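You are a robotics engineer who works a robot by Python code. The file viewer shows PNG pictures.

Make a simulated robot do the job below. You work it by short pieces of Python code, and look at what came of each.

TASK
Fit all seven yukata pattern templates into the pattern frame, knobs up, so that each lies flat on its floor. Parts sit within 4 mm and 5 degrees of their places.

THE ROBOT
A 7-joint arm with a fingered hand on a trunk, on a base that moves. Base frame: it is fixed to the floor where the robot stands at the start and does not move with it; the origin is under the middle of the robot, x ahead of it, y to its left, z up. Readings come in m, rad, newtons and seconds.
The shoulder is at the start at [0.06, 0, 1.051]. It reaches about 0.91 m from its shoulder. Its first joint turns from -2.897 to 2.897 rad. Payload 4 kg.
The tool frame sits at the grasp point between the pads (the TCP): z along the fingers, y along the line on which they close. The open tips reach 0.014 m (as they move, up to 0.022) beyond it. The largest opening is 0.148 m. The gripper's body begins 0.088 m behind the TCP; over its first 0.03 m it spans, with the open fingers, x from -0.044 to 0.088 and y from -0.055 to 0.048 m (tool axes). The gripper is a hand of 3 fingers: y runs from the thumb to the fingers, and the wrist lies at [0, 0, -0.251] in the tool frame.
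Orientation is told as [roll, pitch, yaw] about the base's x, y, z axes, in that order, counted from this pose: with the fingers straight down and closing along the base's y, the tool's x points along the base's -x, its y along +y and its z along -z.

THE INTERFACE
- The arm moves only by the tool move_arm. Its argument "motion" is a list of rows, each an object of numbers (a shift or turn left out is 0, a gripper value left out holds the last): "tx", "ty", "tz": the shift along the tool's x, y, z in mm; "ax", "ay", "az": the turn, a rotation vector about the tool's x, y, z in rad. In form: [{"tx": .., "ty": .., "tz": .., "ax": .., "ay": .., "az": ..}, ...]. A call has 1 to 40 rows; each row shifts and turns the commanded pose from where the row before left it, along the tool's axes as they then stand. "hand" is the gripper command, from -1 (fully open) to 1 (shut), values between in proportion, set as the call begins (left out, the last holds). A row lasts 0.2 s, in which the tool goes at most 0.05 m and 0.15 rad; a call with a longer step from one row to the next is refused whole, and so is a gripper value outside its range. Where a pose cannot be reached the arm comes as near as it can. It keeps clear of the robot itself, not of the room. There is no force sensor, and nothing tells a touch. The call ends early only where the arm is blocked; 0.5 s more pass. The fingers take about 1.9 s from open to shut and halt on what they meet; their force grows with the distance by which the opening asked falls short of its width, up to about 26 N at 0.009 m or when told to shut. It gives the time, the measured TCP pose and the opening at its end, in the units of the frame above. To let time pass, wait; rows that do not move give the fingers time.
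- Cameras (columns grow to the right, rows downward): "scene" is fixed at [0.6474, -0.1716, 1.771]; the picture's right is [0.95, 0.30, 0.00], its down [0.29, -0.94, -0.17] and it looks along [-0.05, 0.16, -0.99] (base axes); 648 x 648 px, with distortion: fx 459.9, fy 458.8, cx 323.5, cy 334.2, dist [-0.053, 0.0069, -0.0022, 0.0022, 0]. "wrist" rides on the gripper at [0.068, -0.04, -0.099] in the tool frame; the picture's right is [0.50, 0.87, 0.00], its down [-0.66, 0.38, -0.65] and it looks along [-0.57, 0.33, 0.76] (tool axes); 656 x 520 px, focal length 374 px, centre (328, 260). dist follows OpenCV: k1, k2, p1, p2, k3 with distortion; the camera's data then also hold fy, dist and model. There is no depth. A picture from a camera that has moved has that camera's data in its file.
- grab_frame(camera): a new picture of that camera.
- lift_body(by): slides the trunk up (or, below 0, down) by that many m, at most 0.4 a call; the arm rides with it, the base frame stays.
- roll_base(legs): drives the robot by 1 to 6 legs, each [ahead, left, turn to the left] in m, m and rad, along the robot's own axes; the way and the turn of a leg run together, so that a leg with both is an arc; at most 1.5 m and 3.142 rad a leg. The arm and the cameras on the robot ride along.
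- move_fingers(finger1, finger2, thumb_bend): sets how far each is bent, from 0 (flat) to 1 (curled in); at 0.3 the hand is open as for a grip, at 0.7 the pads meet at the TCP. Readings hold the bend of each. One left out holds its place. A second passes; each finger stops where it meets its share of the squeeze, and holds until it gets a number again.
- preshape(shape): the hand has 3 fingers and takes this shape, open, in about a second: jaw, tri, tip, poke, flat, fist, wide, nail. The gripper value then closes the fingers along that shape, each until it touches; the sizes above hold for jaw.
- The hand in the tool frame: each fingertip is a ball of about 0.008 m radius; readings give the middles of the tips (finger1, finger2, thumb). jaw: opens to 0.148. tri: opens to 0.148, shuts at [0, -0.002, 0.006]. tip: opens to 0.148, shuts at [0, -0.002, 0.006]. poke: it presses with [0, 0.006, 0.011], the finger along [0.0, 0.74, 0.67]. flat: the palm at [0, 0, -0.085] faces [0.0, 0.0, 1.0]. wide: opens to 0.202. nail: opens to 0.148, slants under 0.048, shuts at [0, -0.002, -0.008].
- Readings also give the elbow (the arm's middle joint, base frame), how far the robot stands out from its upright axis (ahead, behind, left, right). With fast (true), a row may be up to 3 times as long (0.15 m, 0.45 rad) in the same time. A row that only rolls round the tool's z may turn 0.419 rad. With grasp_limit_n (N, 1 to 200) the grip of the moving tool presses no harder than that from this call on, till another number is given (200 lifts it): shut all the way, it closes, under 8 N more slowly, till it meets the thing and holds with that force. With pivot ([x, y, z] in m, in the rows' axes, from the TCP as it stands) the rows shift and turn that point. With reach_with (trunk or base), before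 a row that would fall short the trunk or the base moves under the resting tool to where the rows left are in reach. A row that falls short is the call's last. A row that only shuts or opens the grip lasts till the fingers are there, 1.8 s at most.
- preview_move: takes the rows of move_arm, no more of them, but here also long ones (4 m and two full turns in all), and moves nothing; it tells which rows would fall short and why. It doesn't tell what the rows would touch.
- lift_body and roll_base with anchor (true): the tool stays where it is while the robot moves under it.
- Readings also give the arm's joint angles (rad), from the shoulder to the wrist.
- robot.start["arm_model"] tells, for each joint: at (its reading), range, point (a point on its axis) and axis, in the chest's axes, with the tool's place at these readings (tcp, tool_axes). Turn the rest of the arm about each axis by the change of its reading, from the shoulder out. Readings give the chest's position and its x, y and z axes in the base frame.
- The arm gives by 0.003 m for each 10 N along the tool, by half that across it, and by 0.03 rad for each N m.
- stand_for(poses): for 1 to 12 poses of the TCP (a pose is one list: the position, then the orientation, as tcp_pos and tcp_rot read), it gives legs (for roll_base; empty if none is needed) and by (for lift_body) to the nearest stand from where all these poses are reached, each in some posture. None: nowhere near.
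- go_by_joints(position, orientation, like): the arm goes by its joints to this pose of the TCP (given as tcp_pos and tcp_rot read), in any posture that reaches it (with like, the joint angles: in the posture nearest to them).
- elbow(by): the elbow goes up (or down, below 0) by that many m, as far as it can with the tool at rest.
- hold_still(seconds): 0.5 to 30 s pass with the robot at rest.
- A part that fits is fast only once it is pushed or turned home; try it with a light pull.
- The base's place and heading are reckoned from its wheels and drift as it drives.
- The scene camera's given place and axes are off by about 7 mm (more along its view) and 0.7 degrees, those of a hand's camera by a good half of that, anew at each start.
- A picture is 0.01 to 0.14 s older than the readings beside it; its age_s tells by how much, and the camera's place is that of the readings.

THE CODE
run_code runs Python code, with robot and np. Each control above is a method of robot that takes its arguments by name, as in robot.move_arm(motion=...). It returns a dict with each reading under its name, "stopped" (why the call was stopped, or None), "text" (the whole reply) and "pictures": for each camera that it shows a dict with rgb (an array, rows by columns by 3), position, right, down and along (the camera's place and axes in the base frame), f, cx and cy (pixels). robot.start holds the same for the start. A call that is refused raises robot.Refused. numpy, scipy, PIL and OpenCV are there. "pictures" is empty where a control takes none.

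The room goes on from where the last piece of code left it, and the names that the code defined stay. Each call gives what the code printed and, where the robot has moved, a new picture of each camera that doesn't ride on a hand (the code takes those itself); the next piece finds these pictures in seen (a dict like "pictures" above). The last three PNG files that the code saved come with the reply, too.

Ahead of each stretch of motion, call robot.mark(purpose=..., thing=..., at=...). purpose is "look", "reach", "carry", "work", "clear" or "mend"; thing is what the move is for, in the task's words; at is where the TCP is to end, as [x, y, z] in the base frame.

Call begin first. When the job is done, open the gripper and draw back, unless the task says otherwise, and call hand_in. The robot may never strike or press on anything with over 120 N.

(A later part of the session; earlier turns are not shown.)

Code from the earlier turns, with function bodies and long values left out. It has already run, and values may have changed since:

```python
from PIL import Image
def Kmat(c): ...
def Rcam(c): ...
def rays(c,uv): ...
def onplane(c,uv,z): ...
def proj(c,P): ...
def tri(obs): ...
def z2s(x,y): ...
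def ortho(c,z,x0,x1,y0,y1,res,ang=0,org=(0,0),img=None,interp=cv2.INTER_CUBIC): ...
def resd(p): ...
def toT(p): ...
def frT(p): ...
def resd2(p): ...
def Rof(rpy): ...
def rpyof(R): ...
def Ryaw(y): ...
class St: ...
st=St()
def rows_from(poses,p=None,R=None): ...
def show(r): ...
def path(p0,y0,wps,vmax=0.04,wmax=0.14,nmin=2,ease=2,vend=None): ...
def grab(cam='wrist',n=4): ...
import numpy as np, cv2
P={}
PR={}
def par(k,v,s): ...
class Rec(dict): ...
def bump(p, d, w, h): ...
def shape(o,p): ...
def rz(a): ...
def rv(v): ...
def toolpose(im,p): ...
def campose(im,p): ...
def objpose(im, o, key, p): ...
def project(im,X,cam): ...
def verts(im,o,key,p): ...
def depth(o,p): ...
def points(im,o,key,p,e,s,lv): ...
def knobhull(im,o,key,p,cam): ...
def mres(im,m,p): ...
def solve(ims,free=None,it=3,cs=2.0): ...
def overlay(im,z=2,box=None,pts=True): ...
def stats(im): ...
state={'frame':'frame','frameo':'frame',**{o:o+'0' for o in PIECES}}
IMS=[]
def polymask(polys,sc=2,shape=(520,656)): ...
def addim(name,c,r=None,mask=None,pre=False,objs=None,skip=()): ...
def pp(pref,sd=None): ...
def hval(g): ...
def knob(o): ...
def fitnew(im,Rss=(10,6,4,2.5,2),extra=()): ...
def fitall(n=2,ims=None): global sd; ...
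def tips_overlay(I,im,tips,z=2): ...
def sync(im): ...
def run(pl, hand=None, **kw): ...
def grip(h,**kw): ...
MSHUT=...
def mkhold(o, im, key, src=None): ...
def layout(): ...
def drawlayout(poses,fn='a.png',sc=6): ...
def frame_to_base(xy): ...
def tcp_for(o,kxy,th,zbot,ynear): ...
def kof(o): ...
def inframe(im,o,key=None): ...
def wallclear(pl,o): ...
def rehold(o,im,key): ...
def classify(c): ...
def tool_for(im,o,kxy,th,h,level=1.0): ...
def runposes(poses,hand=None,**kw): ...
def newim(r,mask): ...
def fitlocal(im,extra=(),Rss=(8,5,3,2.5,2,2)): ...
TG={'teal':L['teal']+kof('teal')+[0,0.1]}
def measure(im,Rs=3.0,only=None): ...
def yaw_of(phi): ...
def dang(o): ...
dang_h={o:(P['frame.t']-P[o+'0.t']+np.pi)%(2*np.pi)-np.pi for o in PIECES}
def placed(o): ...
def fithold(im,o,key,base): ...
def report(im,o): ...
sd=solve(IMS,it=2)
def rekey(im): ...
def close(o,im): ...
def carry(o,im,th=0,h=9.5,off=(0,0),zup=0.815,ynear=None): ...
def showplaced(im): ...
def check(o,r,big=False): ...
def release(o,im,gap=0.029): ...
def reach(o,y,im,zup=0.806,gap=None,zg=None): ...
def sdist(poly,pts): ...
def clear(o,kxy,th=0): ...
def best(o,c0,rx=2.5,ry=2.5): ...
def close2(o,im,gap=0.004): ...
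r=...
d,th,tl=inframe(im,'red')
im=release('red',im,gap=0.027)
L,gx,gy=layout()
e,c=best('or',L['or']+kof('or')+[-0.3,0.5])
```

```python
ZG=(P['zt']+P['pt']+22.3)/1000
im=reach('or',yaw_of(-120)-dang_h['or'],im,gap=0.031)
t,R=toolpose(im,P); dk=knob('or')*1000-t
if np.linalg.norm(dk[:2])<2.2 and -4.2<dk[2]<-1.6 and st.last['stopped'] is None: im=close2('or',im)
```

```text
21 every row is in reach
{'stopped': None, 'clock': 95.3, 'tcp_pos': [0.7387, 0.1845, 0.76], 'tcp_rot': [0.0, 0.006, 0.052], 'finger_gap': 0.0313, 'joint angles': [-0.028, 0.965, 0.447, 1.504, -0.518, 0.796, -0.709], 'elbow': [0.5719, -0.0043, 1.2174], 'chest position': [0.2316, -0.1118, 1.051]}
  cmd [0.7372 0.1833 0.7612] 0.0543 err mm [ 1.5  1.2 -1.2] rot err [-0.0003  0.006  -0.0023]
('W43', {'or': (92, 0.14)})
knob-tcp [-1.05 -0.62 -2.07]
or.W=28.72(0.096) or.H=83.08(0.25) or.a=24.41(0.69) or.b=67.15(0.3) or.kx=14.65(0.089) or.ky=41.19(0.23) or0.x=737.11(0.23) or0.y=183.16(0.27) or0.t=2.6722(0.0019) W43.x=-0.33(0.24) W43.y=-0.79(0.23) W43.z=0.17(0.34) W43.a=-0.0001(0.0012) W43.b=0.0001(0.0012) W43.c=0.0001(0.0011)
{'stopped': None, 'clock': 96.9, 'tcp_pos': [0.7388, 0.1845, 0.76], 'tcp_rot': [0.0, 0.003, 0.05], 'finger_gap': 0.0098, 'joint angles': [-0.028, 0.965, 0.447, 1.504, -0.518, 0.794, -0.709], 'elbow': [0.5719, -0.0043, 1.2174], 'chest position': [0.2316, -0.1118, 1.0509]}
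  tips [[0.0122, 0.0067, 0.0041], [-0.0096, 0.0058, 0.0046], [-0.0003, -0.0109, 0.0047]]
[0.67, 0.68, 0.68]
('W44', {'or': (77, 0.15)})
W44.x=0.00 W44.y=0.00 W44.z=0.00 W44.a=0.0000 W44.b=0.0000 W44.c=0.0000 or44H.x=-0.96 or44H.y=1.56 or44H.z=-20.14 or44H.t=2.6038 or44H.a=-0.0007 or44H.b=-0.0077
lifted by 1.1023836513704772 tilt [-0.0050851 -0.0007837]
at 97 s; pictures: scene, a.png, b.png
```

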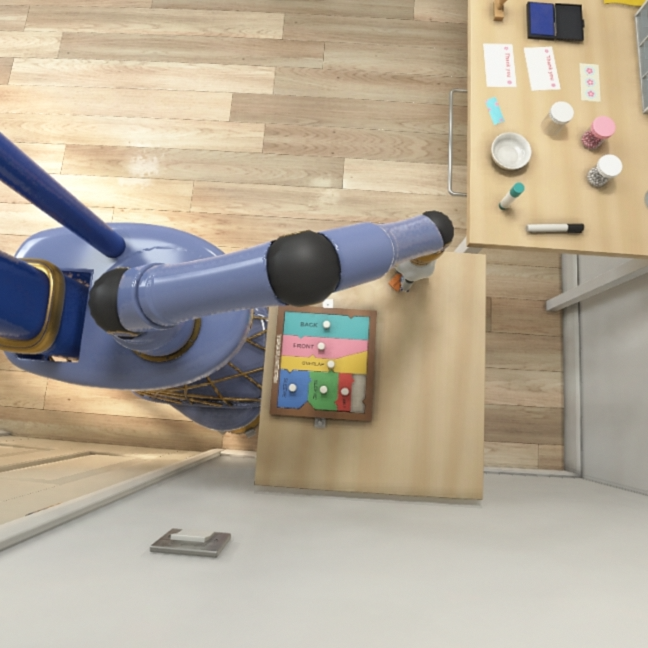

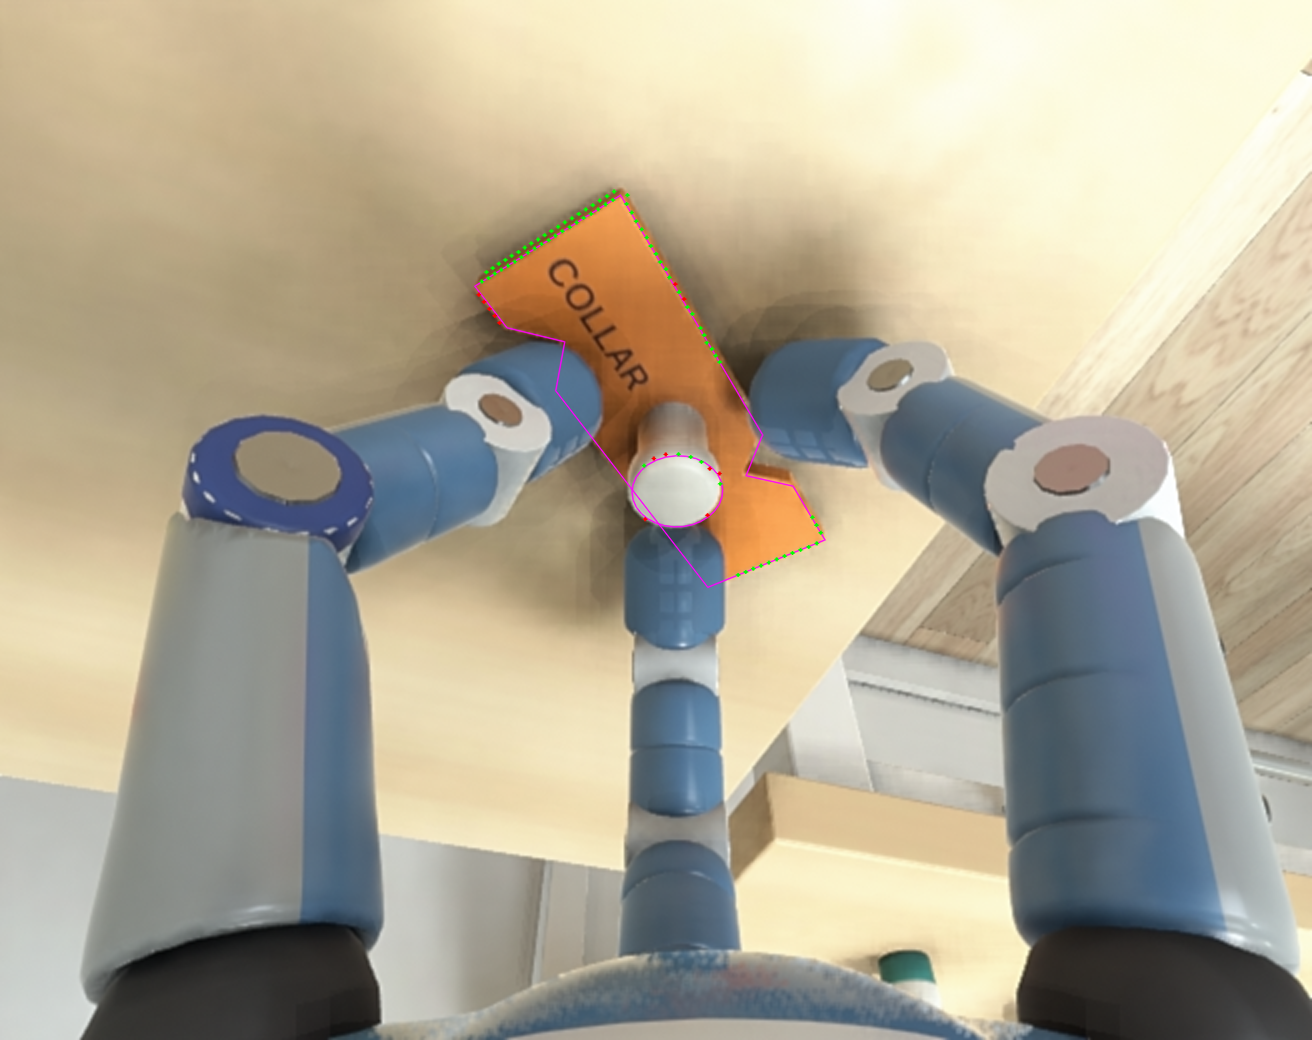

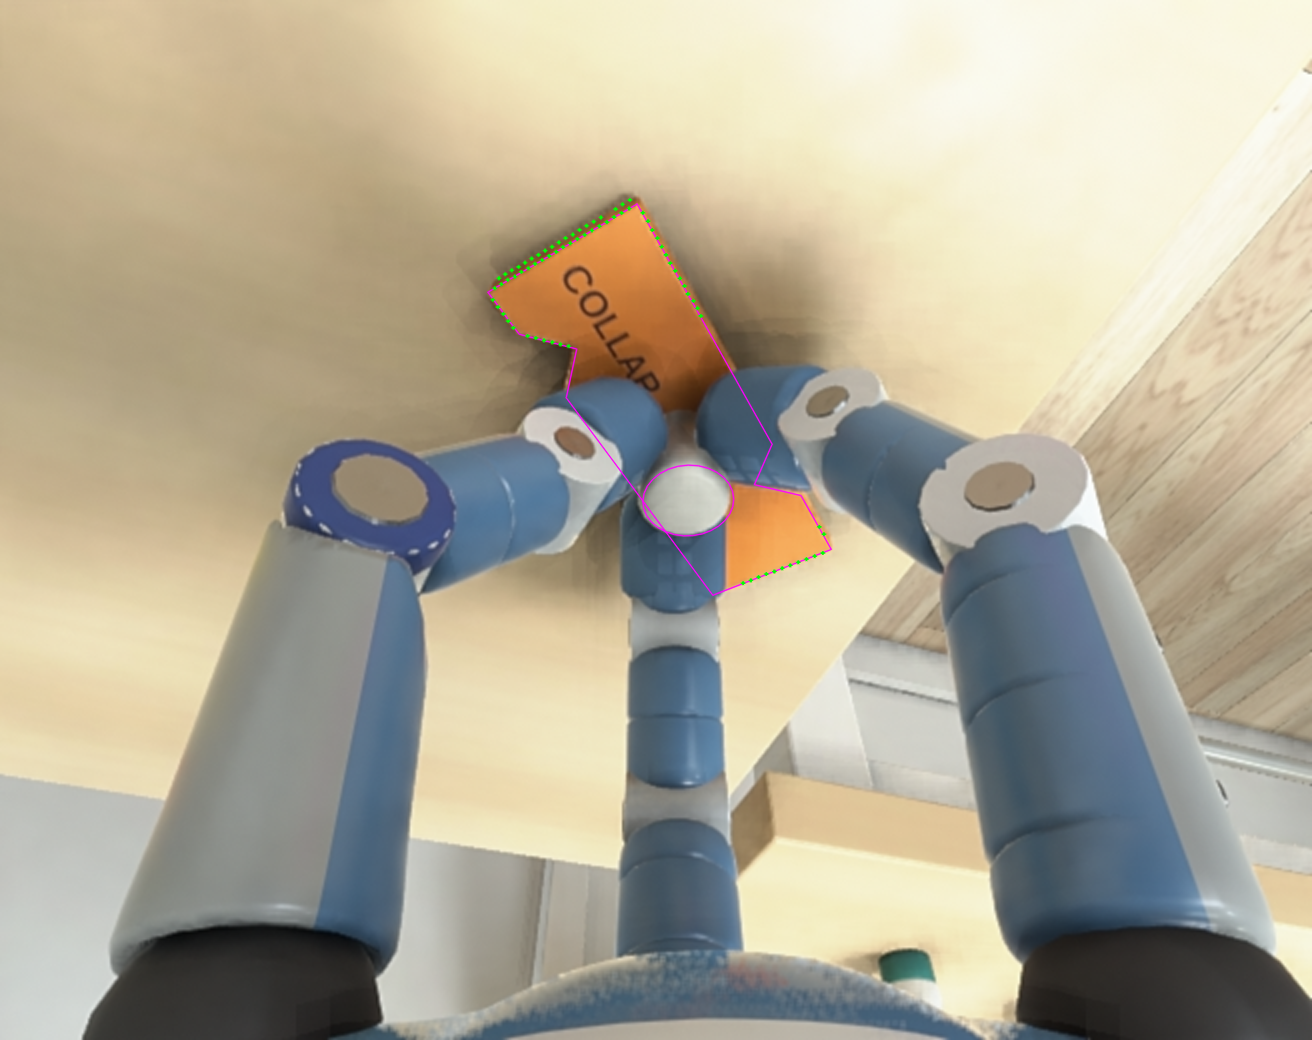

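```python
i43=[i for i in IMS if i['id']=='W43'][0]
A=overlay(i43,12,(350,195,430,285),pts=True); B=cv2.resize(i43['c']['rgb'][195:285,350:430],None,fx=12,fy=12,interpolation=cv2.INTER_CUBIC)
Image.fromarray(np.hstack([A,B])).save('a.png')
print(i43['img'][245,380],i43['img'][240,385],i43['img'][236,385],i43['img'][226,372],[classify(i43['img'][y,x]) for x,y in((380,245),(385,243),(372,226))])
i6=[i for i in IMS if i['id']=='W6'][0]
A=overlay(i6,9,(5,310,115,410),pts=True); B=cv2.resize(i6['c']['rgb'][310:410,5:115],None,fx=9,fy=9,interpolation=cv2.INTER_CUBIC)
Image.fromarray(np.hstack([A,B])).save('b.png')
```

```text
[236.75 151.    76.5 ] [248.5 169.  102. ] [142.75  81.5   37.  ] [203.   128.25  67.25] ['or', 'or', 'or']
at 97 s; pictures: a.png, b.png
```

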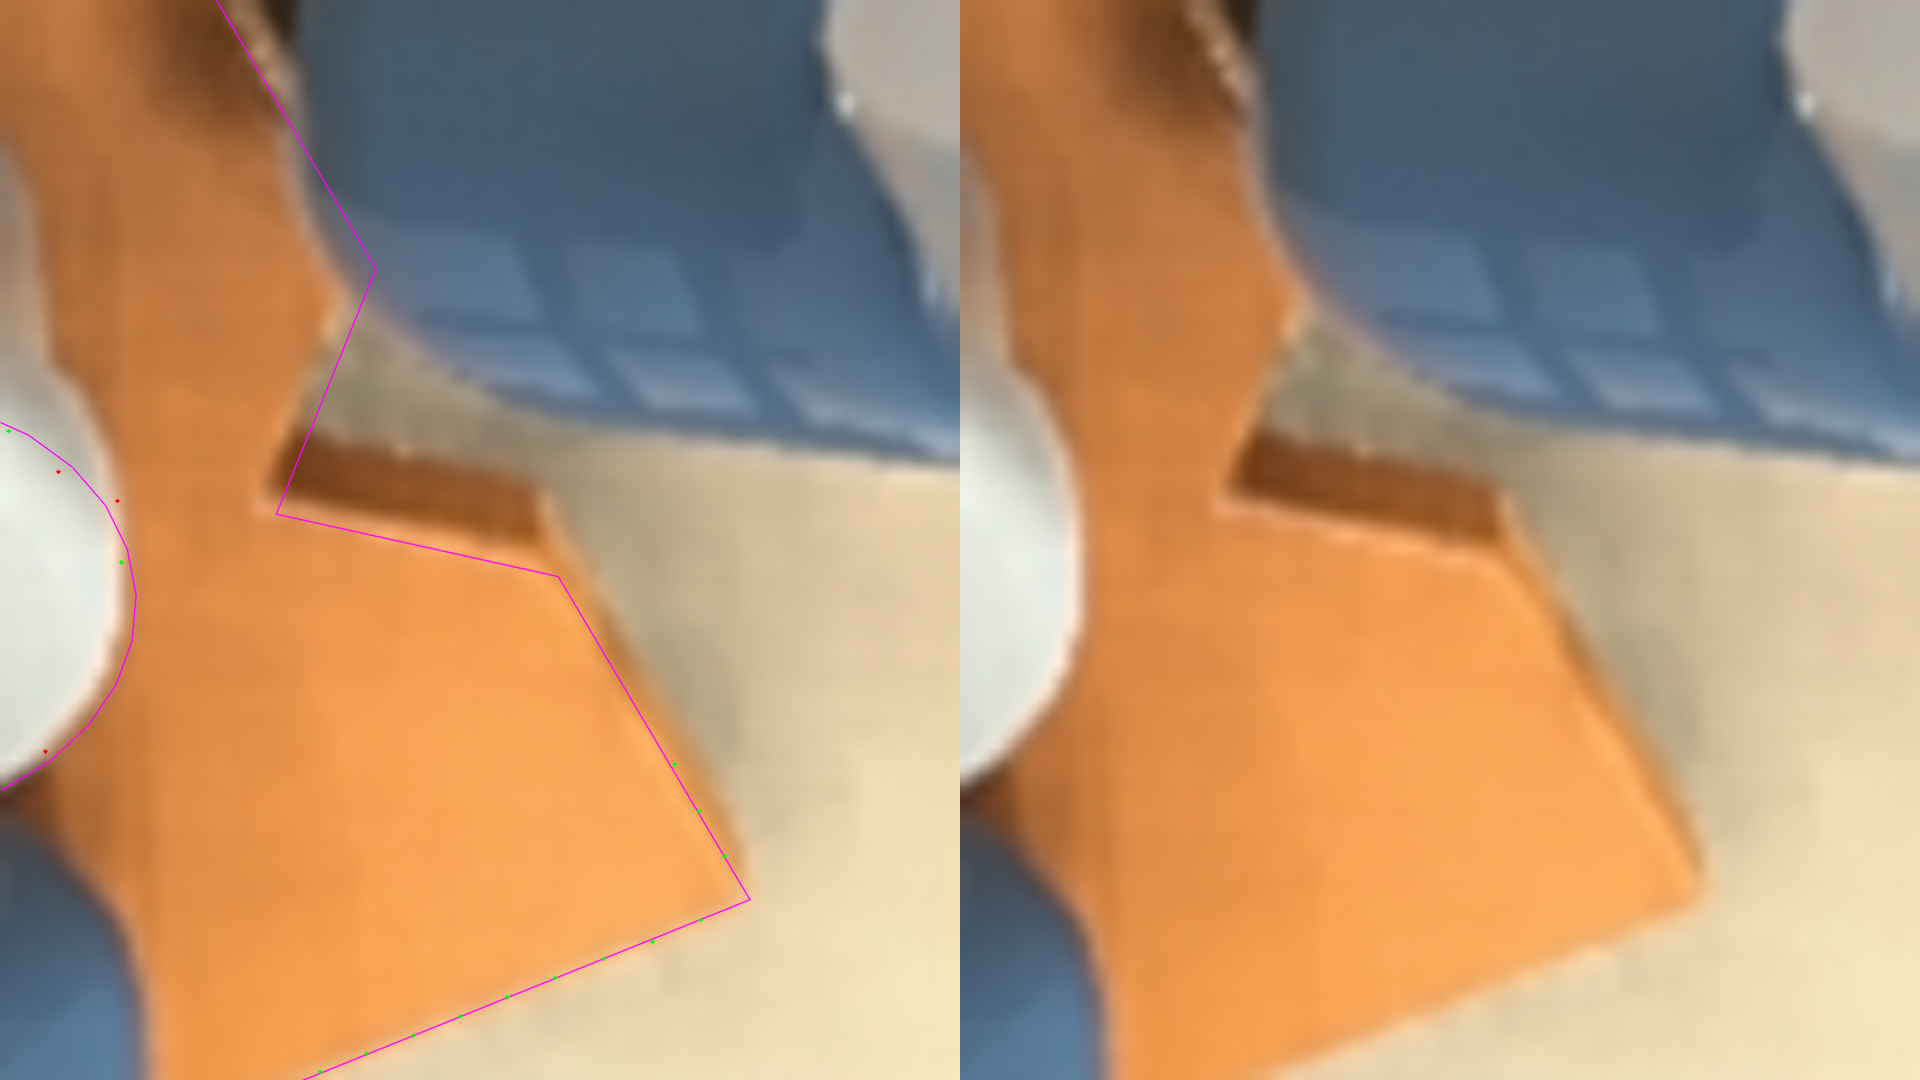

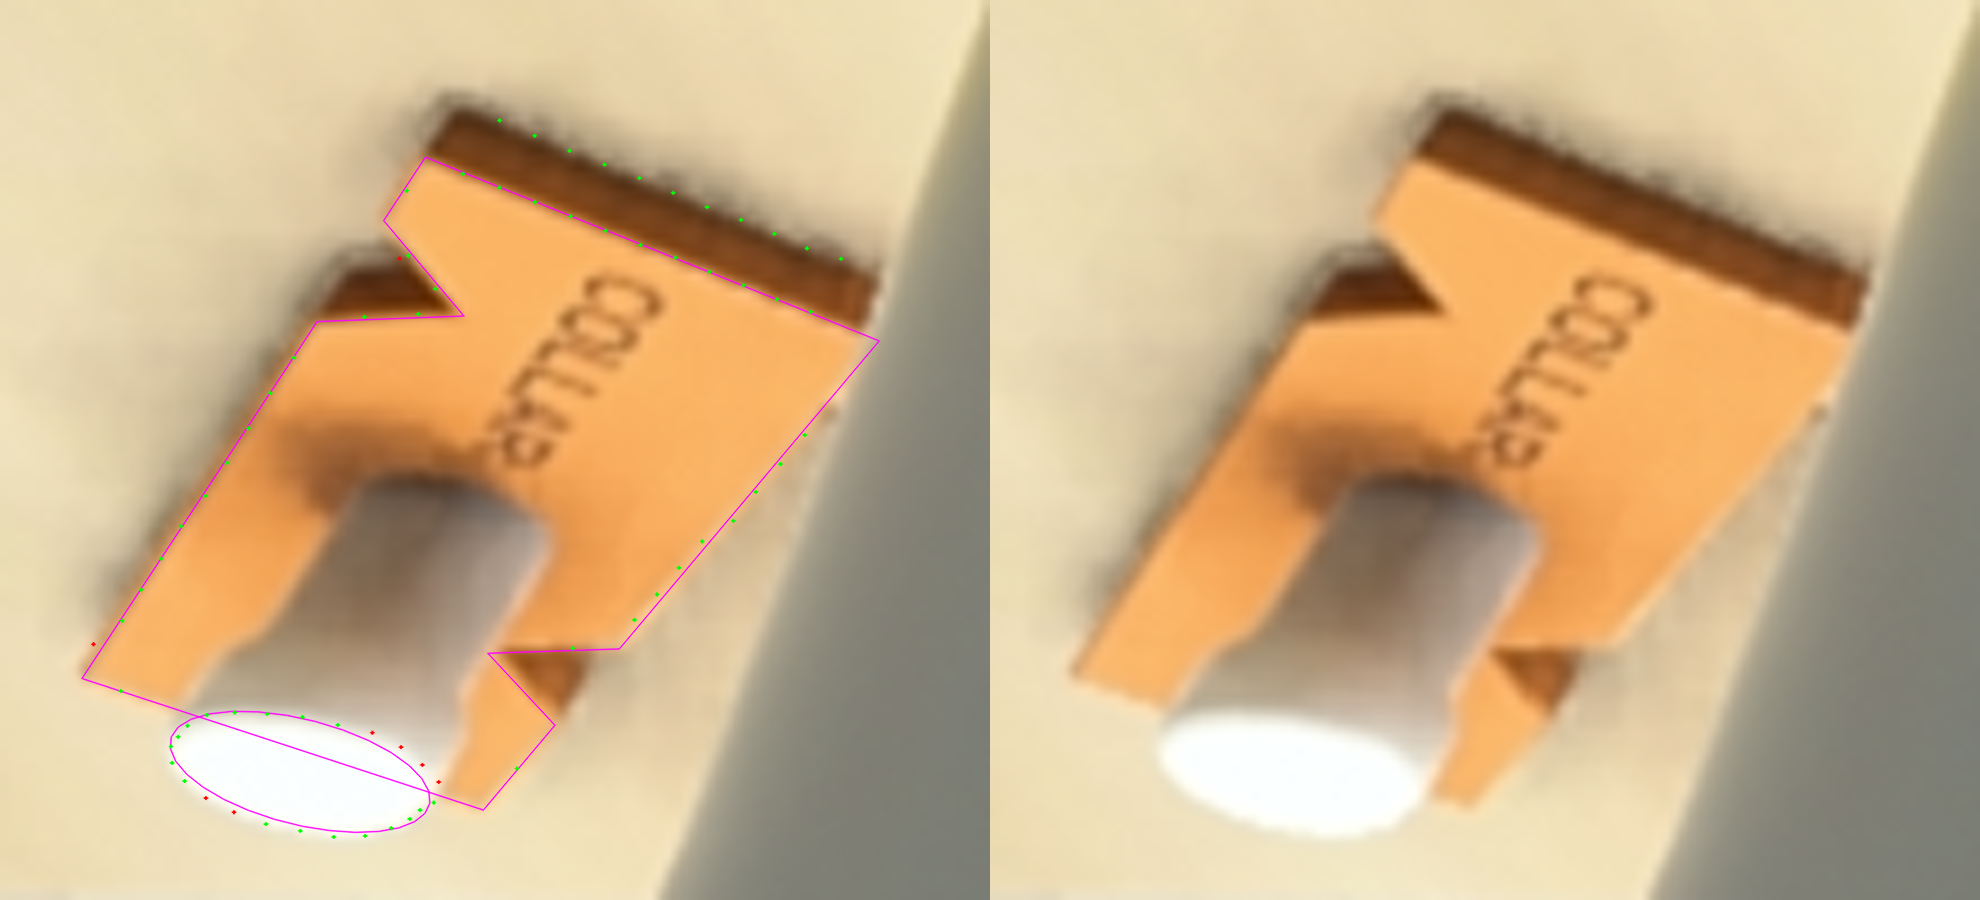

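```python
m=i43['mask'].copy(); m[222:275,366:420]=0
cv2.fillPoly(m,[np.array([(376,200),(378,217),(392,229),(430,233),(430,200)],np.int32)],1); i43['mask']=m
par('or.a',25.6,1.0); fitall(2,[i43,im]); pp(['or','frame',state['or']],sd)
L,gx,gy=layout()
e,c=best('or',L['or']+kof('or')+[-0.3,0.5]); print(e,c,e-kof('or'))
TG['or']=e
im=carry('or',im,h=9.0)
d,th,tl=inframe(im,'or'); print(clear('or',d[:2],th))
```

```text
frame.W=193.15(0.16) frame.H=217.21(0.18) frame.rim=15.37(0.022) frame.a=66.51(0.095) frame.cw=17.70(0.12) frame.ch=17.66(0.16) frame.b=26.75(0.18) frame.c=150.51(0.17) frame.tw=6.79(0.22) frame.th=6.74(0.23) or.W=28.89(0.088) or.H=83.16(0.23) or.a=25.41(0.18) or.b=67.37(0.25) or.kx=14.64(0.085) or.ky=41.42(0.2) frame.x=550.16(0.13) frame.y=-192.99(0.13) frame.t=0.2365(0.00063) or44H.x=-0.82(0.32) or44H.y=1.39(0.19) or44H.z=-20.38(0.46) or44H.t=2.6044(0.0051) or44H.a=0.0017(0.0082) or44H.b=-0.0068(0.015)
[177.6649484   43.22457514] {'frame': 0.81, 'teal': 78.96, 'pink': 43.43, 'yel': 1.78, 'blue': 91.12, 'green': 32.0, 'red': 0.86} [163.02540283   1.80650215]
25 every row is in reach wall 0.16685997259577195
{'stopped': None, 'clock': 102.3, 'tcp_pos': [0.7085, -0.1093, 0.7771], 'tcp_rot': [0.001, -0.006, -2.363], 'finger_gap': 0.0101, 'joint angles': [0.178, 0.66, -0.101, 1.99, 0.12, 0.499, 0.667], 'elbow': [0.5234, -0.0876, 1.2939], 'chest position': [0.2316, -0.1119, 1.0509]}
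  cmd [ 0.7112 -0.1089  0.7766] -2.3679 err mm [-2.7 -0.4  0.5] rot err [-0.0049  0.0036  0.0049]
('W45', {'frame': (40, 0.11), 'frameo': (37, 0.17), 'pink': (46, 0.08), 'yel': (173, 0.13), 'blue': (71, 0.16), 'green': (84, 0.13), 'red': (37, 0.04), 'or': (81, 0.2)})
now [176.18  42.58   9.83] ang 0.0227 tilt [ 0.0268 -0.0019] target [177.66  43.22]
W45.x=1.39 W45.y=-0.29 W45.z=0.41 W45.a=0.0011 W45.b=-0.0016 W45.c=-0.0001 or45H.x=-0.62 or45H.y=1.54 or45H.z=-20.74 or45H.t=2.6227 or45H.a=-0.0159 or45H.b=-0.0177
teal [ 96.84 190.29] 0.0017 corner [  1.36 163.75]
pink [ 88.56 141.01] 0.0 corner [  0.91 116.23]
yel [112.25 102.15] 0.0017 corner [ 0.58 86.63]
blue [32.01 45.3 ] 0.0058 corner [0.27 1.76]
green [99.55 45.79] 0.0045 corner [66.04  2.12]
red [146.49  44.56] 0.0119 corner [131.81   3.09]
{'frame': np.float64(0.8588243103027344), 'teal': np.float64(79.29489855550574), 'pink': np.float64(43.401174112301234), 'yel': np.float64(2.1555129956513523), 'blue': np.float64(89.29579321912672), 'green': np.float64(29.87441851159724), 'red': np.float64(-1.2449973456921806)}
at 102 s; pictures: scene, b.png, w.png
```

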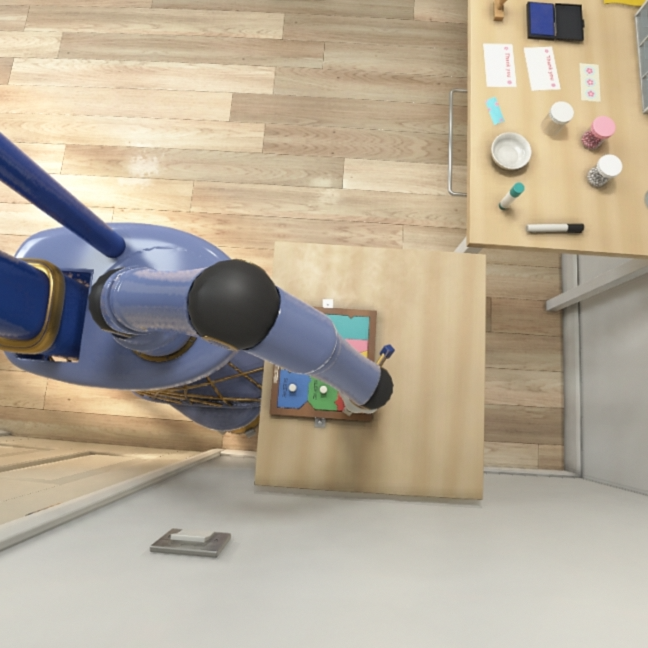

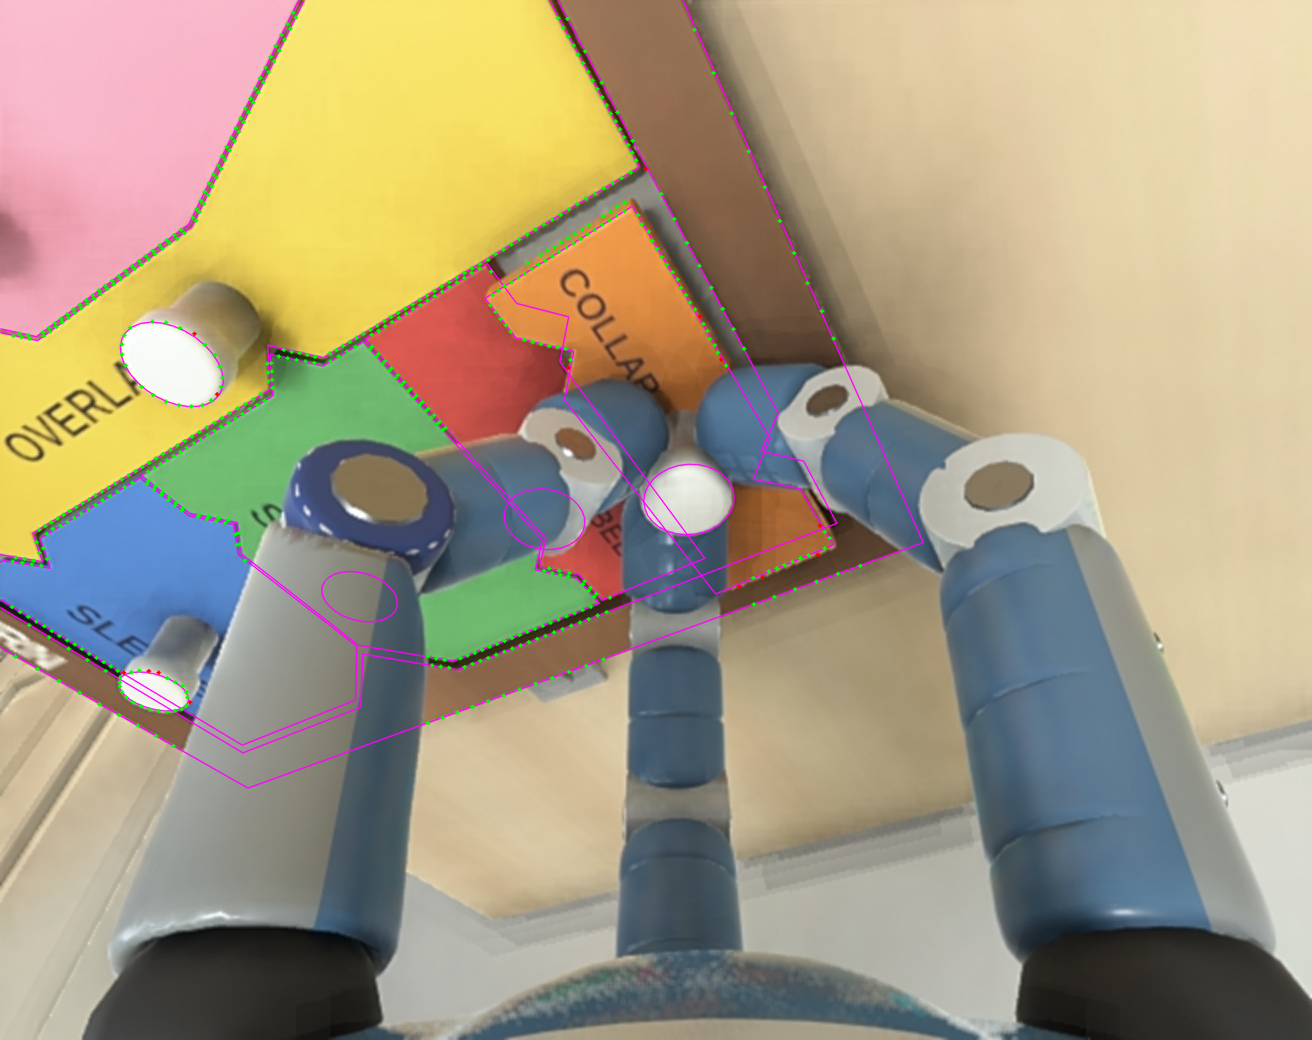

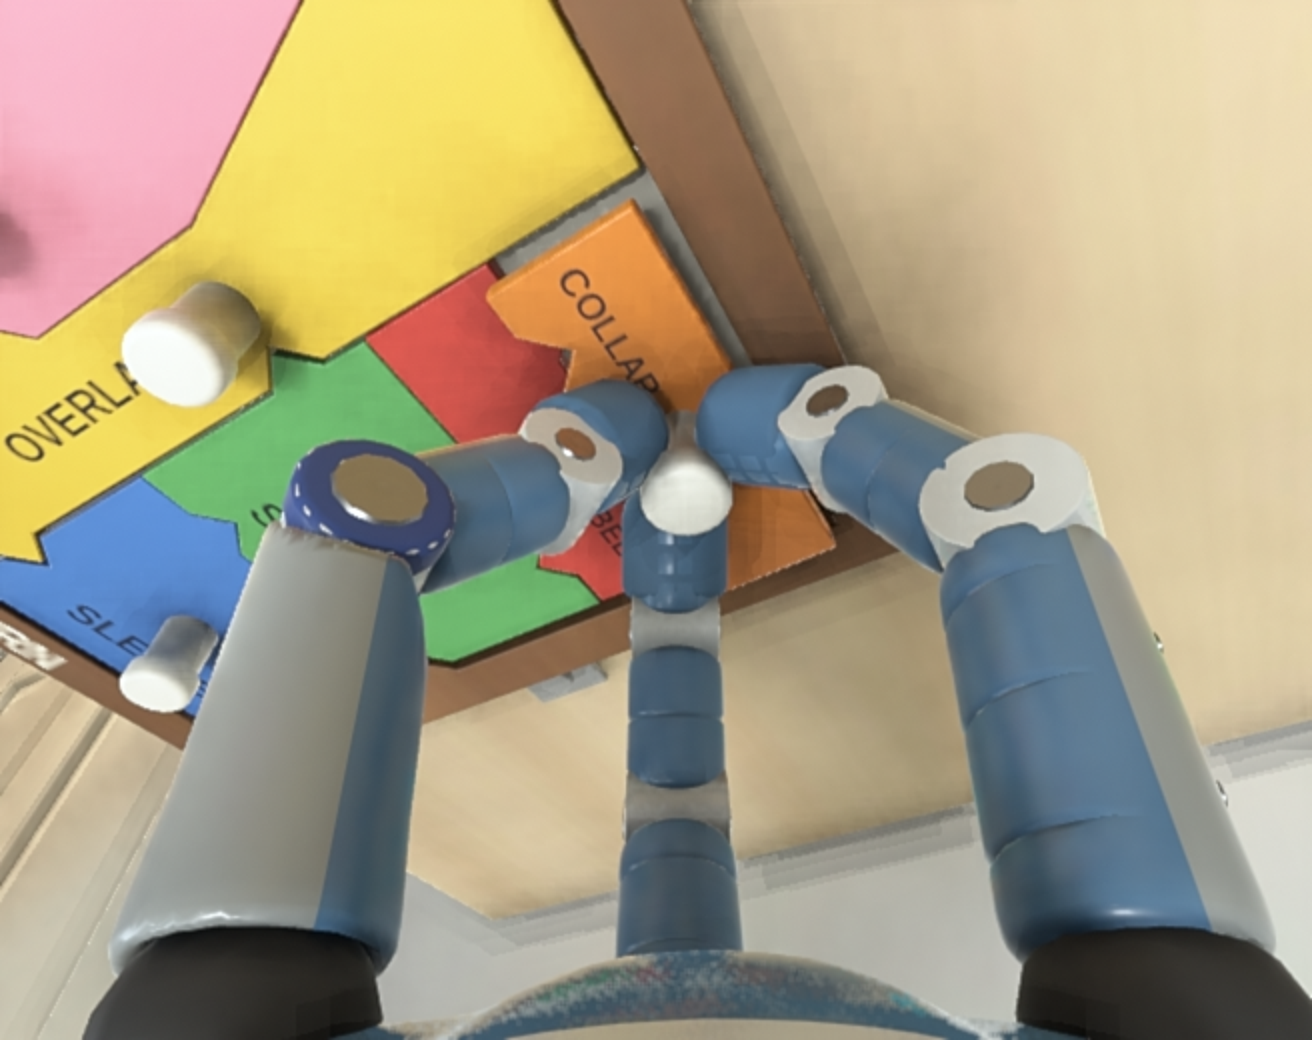

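```python
MSHUT0=MSHUT.copy()
MSHUT=MSHUT0.copy(); cv2.ellipse(MSHUT,(341,258),(32,19),0,0,360,0,-1)
im['mask']=MSHUT
key=state['or']; PR[key+'.z']=(-19.95,.3)
fitnew(im,(3,2.5,2,2),[key]); report(im,'or')
d,th,tl=inframe(im,'or'); print(clear('or',d[:2],th))
A=overlay(im,5,(230,85,440,310)); B=cv2.resize(im['c']['rgb'][85:310,230:440],None,fx=5,fy=5,interpolation=cv2.INTER_CUBIC)
Image.fromarray(np.hstack([A,B])).save('b.png')
```

```text
('W45', {'frame': (40, 0.11), 'frameo': (37, 0.17), 'pink': (46, 0.07), 'yel': (173, 0.13), 'blue': (71, 0.16), 'green': (84, 0.12), 'red': (37, 0.04), 'or': (97, 0.22)})
now [176.22  42.68  10.03] ang 0.0232 tilt [ 0.0107 -0.0055] target [177.66  43.22]
W45.x=1.39 W45.y=-0.29 W45.z=0.41 W45.a=0.0011 W45.b=-0.0016 W45.c=-0.0001 or45H.x=-0.70 or45H.y=1.47 or45H.z=-20.5448 or45H.t=2.6231 or45H.a=-0.0108 or45H.b=-0.0019
{'frame': np.float64(0.9586492919921875), 'teal': np.float64(79.18323531405373), 'pink': np.float64(43.314065153040644), 'yel': np.float64(2.0438492244010957), 'blue': np.float64(89.3220106989272), 'green': np.float64(29.89604072892414), 'red': np.float64(-1.1572342678125724)}
at 102 s; pictures: none, as the robot has not moved
```

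View /workdir/runs/start0/b.png

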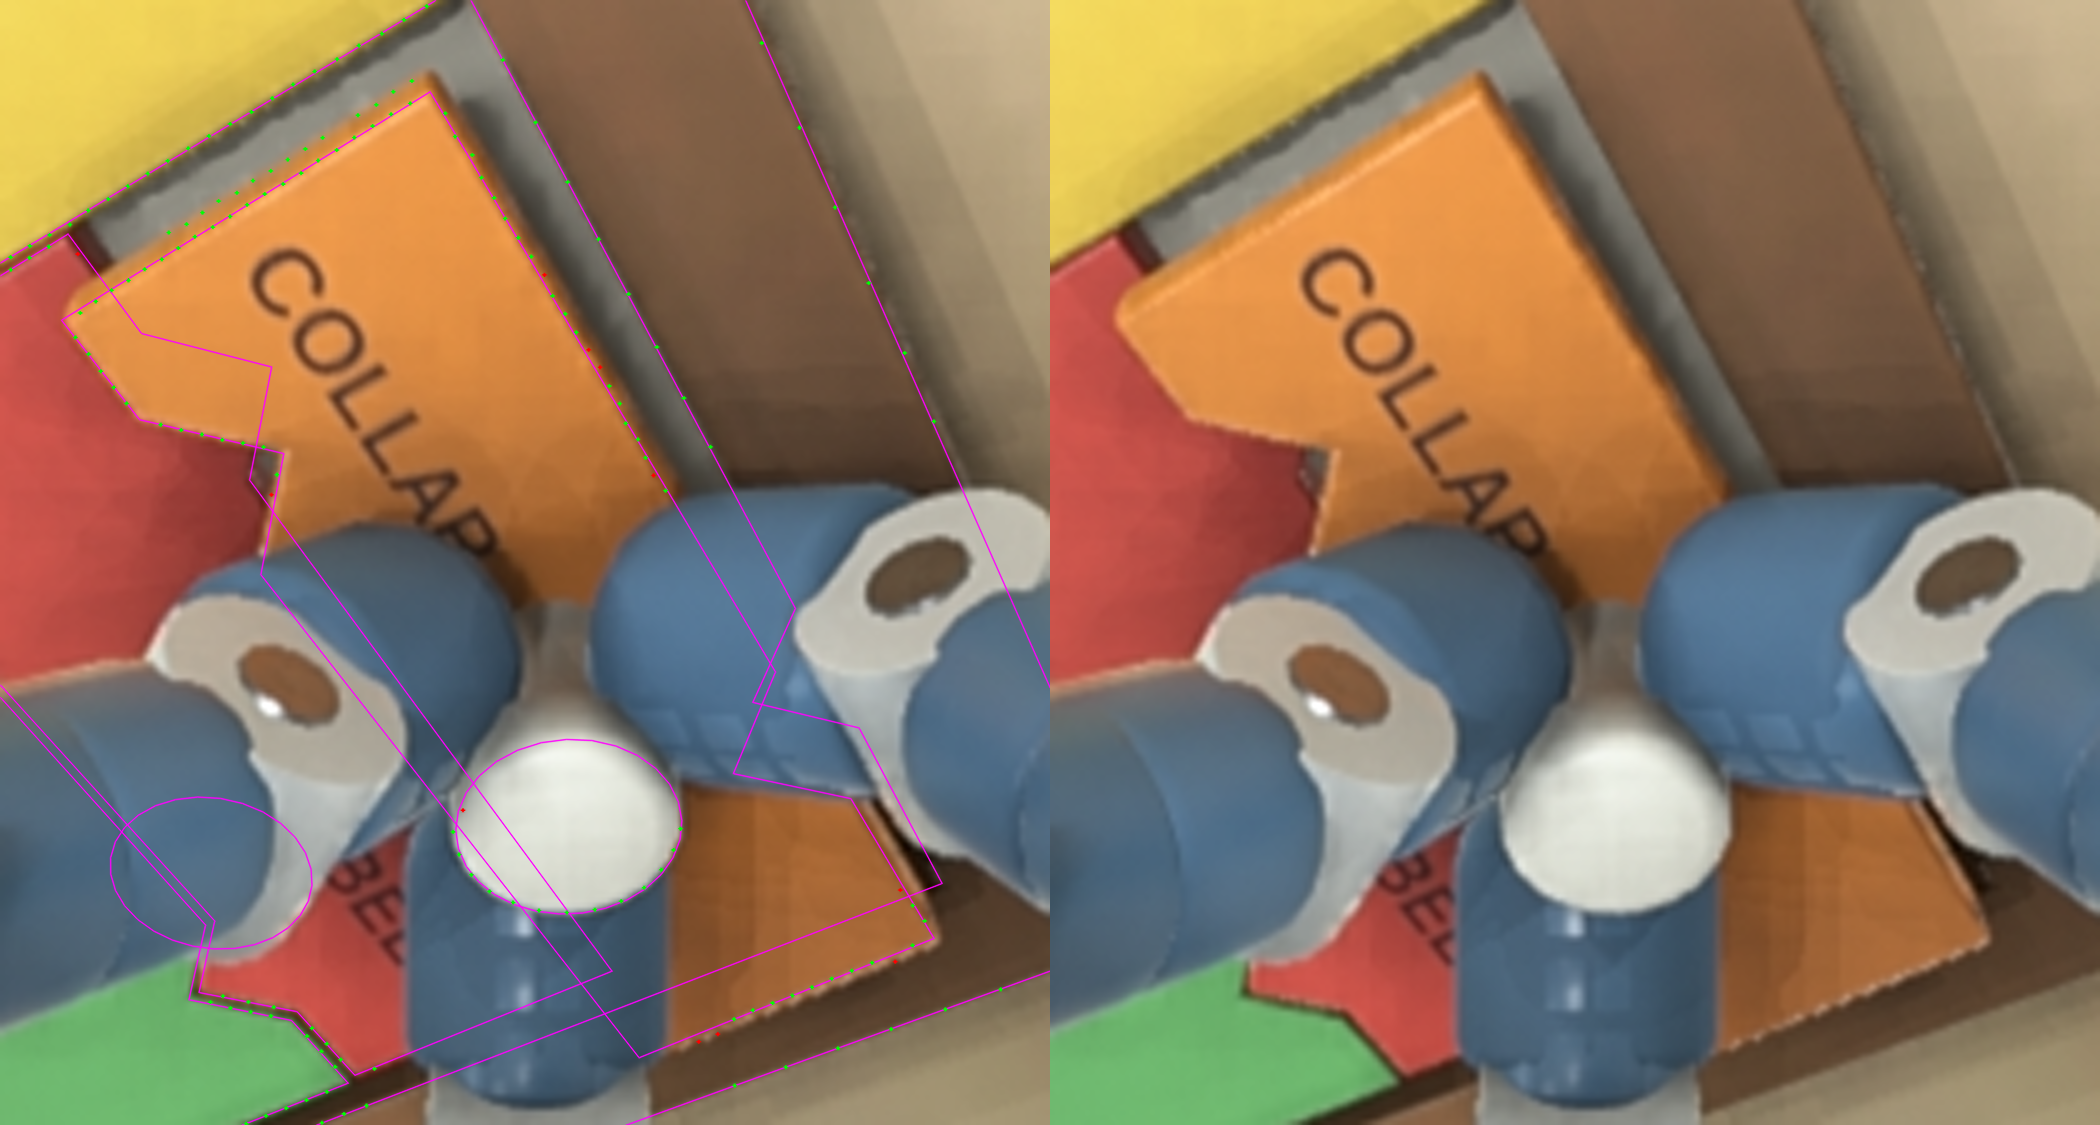

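```python
res=[]
for th_ in (-0.01,0,0.005,0.01,0.015):
    b=None
    for dx in np.arange(-.8,.81,.1):
        for dy in np.arange(-.8,.81,.1):
            m=min(clear('or',TG['or']+[dx,dy],th_).values())
            if b is None or m>b[0]: b=(m,TG['or']+[dx,dy],th_)
    res.append(b); print(b)
TH=0.0; TG['or']=res[1][1]
sync(im)
p1,R1_=tool_for(im,'or',TG['or'],TH,7.0,level=0)
r=runposes([(p1+[0,0,0.0018],R1_),(p1,R1_)])
im=check('or',r)
d,th,tl=inframe(im,'or'); print(clear('or',d[:2],th))
```

```text
(np.float64(0.94248046875), array([177.4649484 ,  43.12457514]), -0.01)
(np.float64(0.8181985134441715), array([176.9649484 ,  43.82457514]), 0)
(np.float64(0.7191569150213931), array([177.4649484 ,  43.32457514]), 0.005)
(np.float64(0.5881871989508963), array([177.7649484 ,  43.02457514]), 0.01)
(np.float64(0.4523840523400095), array([176.8649484 ,  43.92457514]), 0.015)
{'stopped': None, 'clock': 103.1, 'tcp_pos': [0.7109, -0.1083, 0.7761], 'tcp_rot': [0.001, -0.004, -2.389], 'finger_gap': 0.0102, 'joint angles': [0.169, 0.667, -0.106, 1.986, 0.131, 0.496, 0.688], 'elbow': [0.5287, -0.088, 1.292], 'chest position': [0.2317, -0.1118, 1.0509]}
  cmd [ 0.7105 -0.1082  0.7747] err mm [ 0.4 -0.1  1.4] rot err [-0.0001 -0.0006 -0.0025]
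('W46', {'frame': (42, 0.1), 'frameo': (38, 0.15), 'pink': (48, 0.11), 'yel': (178, 0.14), 'blue': (65, 0.1), 'green': (82, 0.11), 'red': (38, 0.05), 'or': (96, 0.15)})
now [177.38  43.45   7.63] ang -0.0159 tilt [ 0.0079 -0.0041] target [176.96  43.82]
W46.x=0.09 W46.y=0.02 W46.z=-0.33 W46.a=0.0003 W46.b=0.0004 W46.c=-0.0005 or46H.x=-0.45 or46H.y=1.59 or46H.z=-20.72 or46H.t=2.6094 or46H.a=-0.0087 or46H.b=-0.0012
teal [ 96.84 190.29] 0.0017 corner [  1.36 163.75]
pink [ 88.49 141.05] 0.0005 corner [  0.84 116.27]
yel [112.22 102.18] 0.0027 corner [ 0.55 86.67]
blue [32.06 45.28] 0.0059 corner [0.32 1.74]
green [99.57 45.78] 0.0051 corner [66.06  2.12]
red [146.52  44.61] 0.0123 corner [131.84   3.14]
{'frame': np.float64(0.78216796875), 'teal': np.float64(78.46714751296257), 'pink': np.float64(43.01118524336225), 'yel': np.float64(1.4110029200560148), 'blue': np.float64(91.10605028501695), 'green': np.float64(30.950109074017274), 'red': np.float64(0.6141162890770303)}
at 103 s; pictures: scene, b.png, w.png
```

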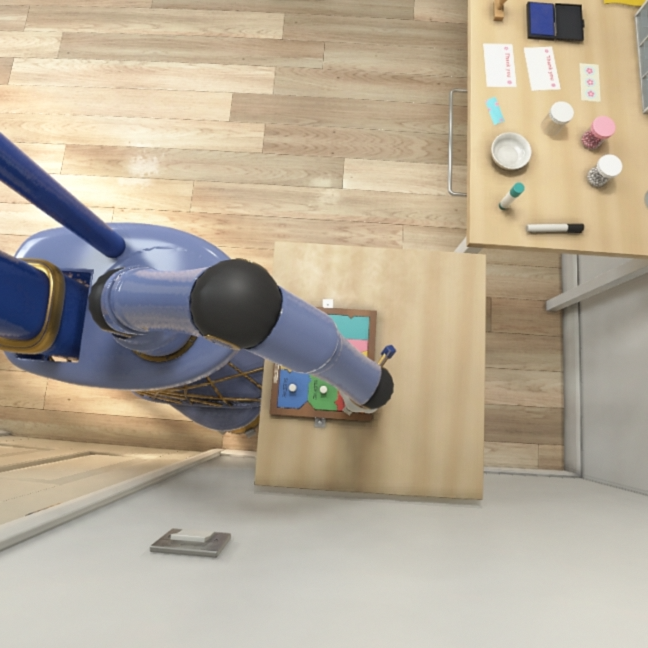

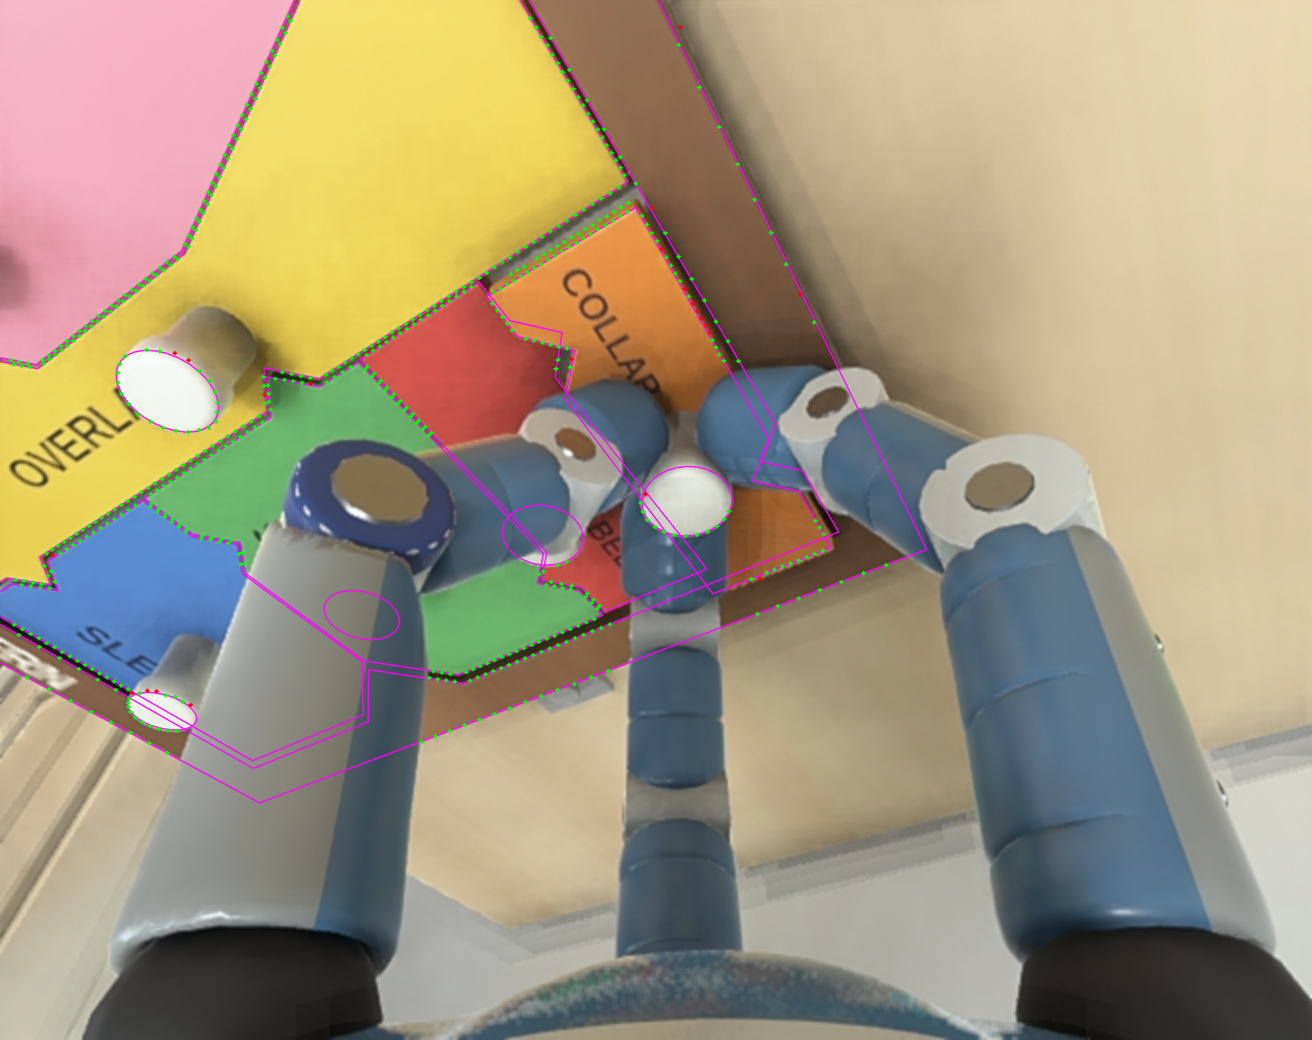

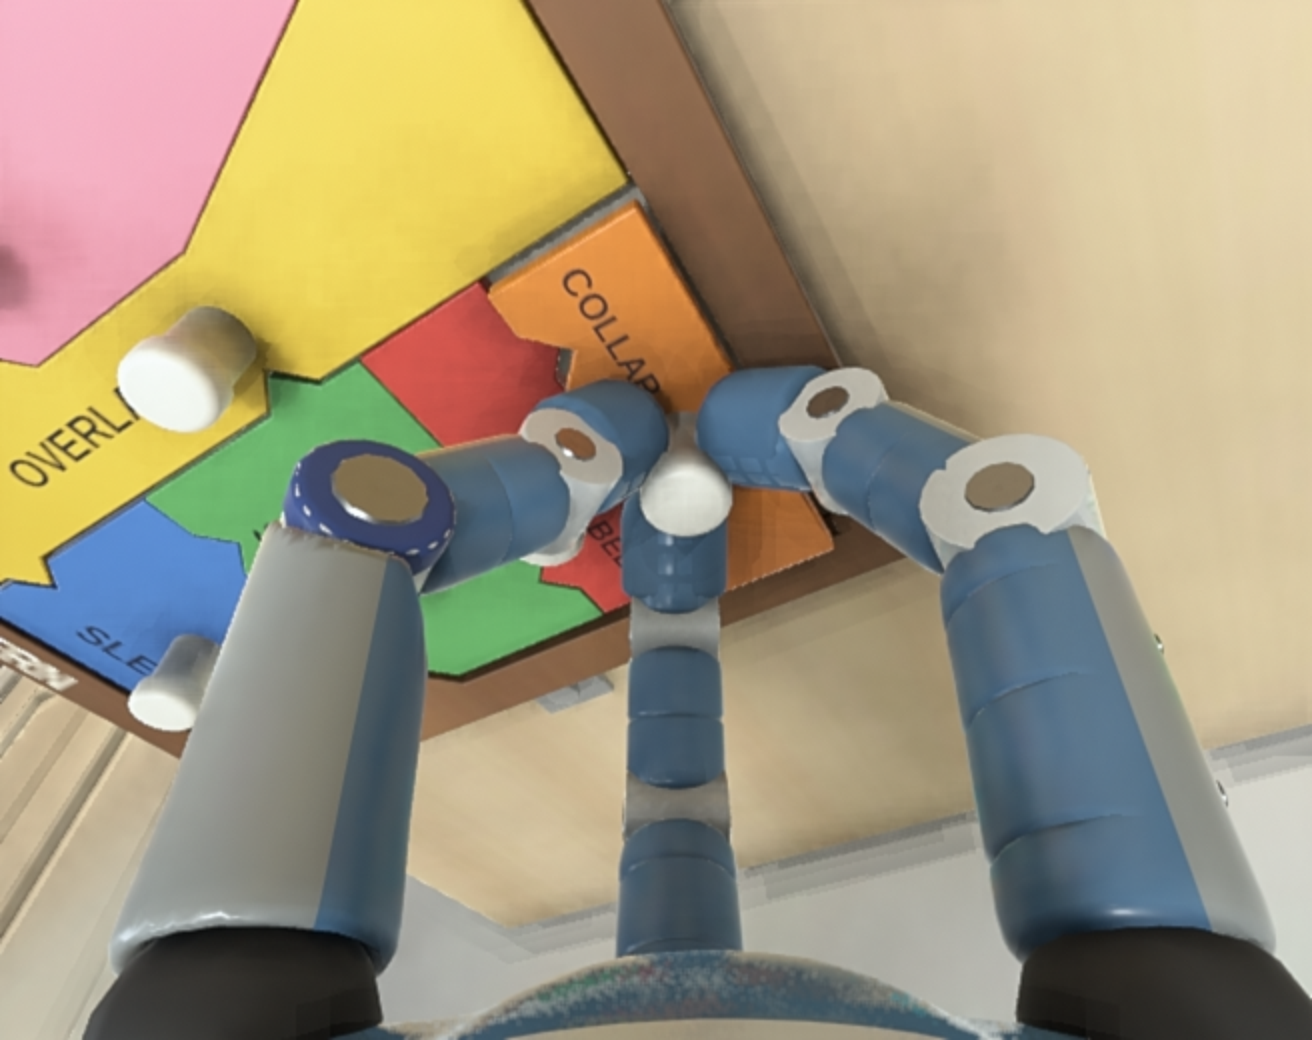

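```python
sync(im)
r=runposes([tool_for(im,'or',xy,-0.013,h,level=0) for xy,h in(((177.45,43.4),6.0),((177.5,43.35),4.0),((177.5,43.3),2.2))])
im=check('or',r)
d,th,tl=inframe(im,'or'); print(clear('or',d[:2],th))
```

```text
{'stopped': None, 'clock': 103.9, 'tcp_pos': [0.7103, -0.1067, 0.7688], 'tcp_rot': [0.001, -0.006, -2.389], 'finger_gap': 0.0102, 'joint angles': [0.171, 0.682, -0.105, 1.983, 0.133, 0.483, 0.686], 'elbow': [0.53, -0.086, 1.2874], 'chest position': [0.2317, -0.1119, 1.0509]}
  cmd [ 0.7112 -0.1083  0.7701] err mm [-0.9  1.6 -1.3] rot err [-0.0015  0.0019 -0.0032]
('W47', {'frame': (45, 0.2), 'frameo': (40, 0.15), 'pink': (47, 0.1), 'yel': (162, 0.13), 'blue': (63, 0.12), 'green': (80, 0.15), 'red': (47, 0.1), 'or': (98, 0.19)})
now [177.66  43.83   1.59] ang -0.016 tilt [ 0.0049 -0.007 ] target [176.96  43.82]
W47.x=0.85 W47.y=-1.02 W47.z=0.48 W47.a=0.0006 W47.b=0.0003 W47.c=0.0010 or47H.x=-0.51 or47H.y=1.54 or47H.z=-20.66 or47H.t=2.6092 or47H.a=-0.0091 or47H.b=0.0042
teal [ 96.84 190.29] 0.0017 corner [  1.36 163.75]
pink [ 88.7  141.12] 0.0002 corner [  1.05 116.35]
yel [112.33 102.25] 0.0019 corner [ 0.66 86.73]
blue [32.1  45.35] 0.0068 corner [0.37 1.81]
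green [99.66 45.86] 0.0051 corner [66.15  2.19]
red [146.53  44.68] 0.013 corner [131.85   3.21]
{'frame': np.float64(0.4961328125), 'teal': np.float64(78.08215056057314), 'pink': np.float64(42.727768424935256), 'yel': np.float64(1.055026264238431), 'blue': np.float64(91.35028470184184), 'green': np.float64(31.139313895675382), 'red': np.float64(0.8426082713956301)}
at 104 s; pictures: scene, b.png, w.png
```

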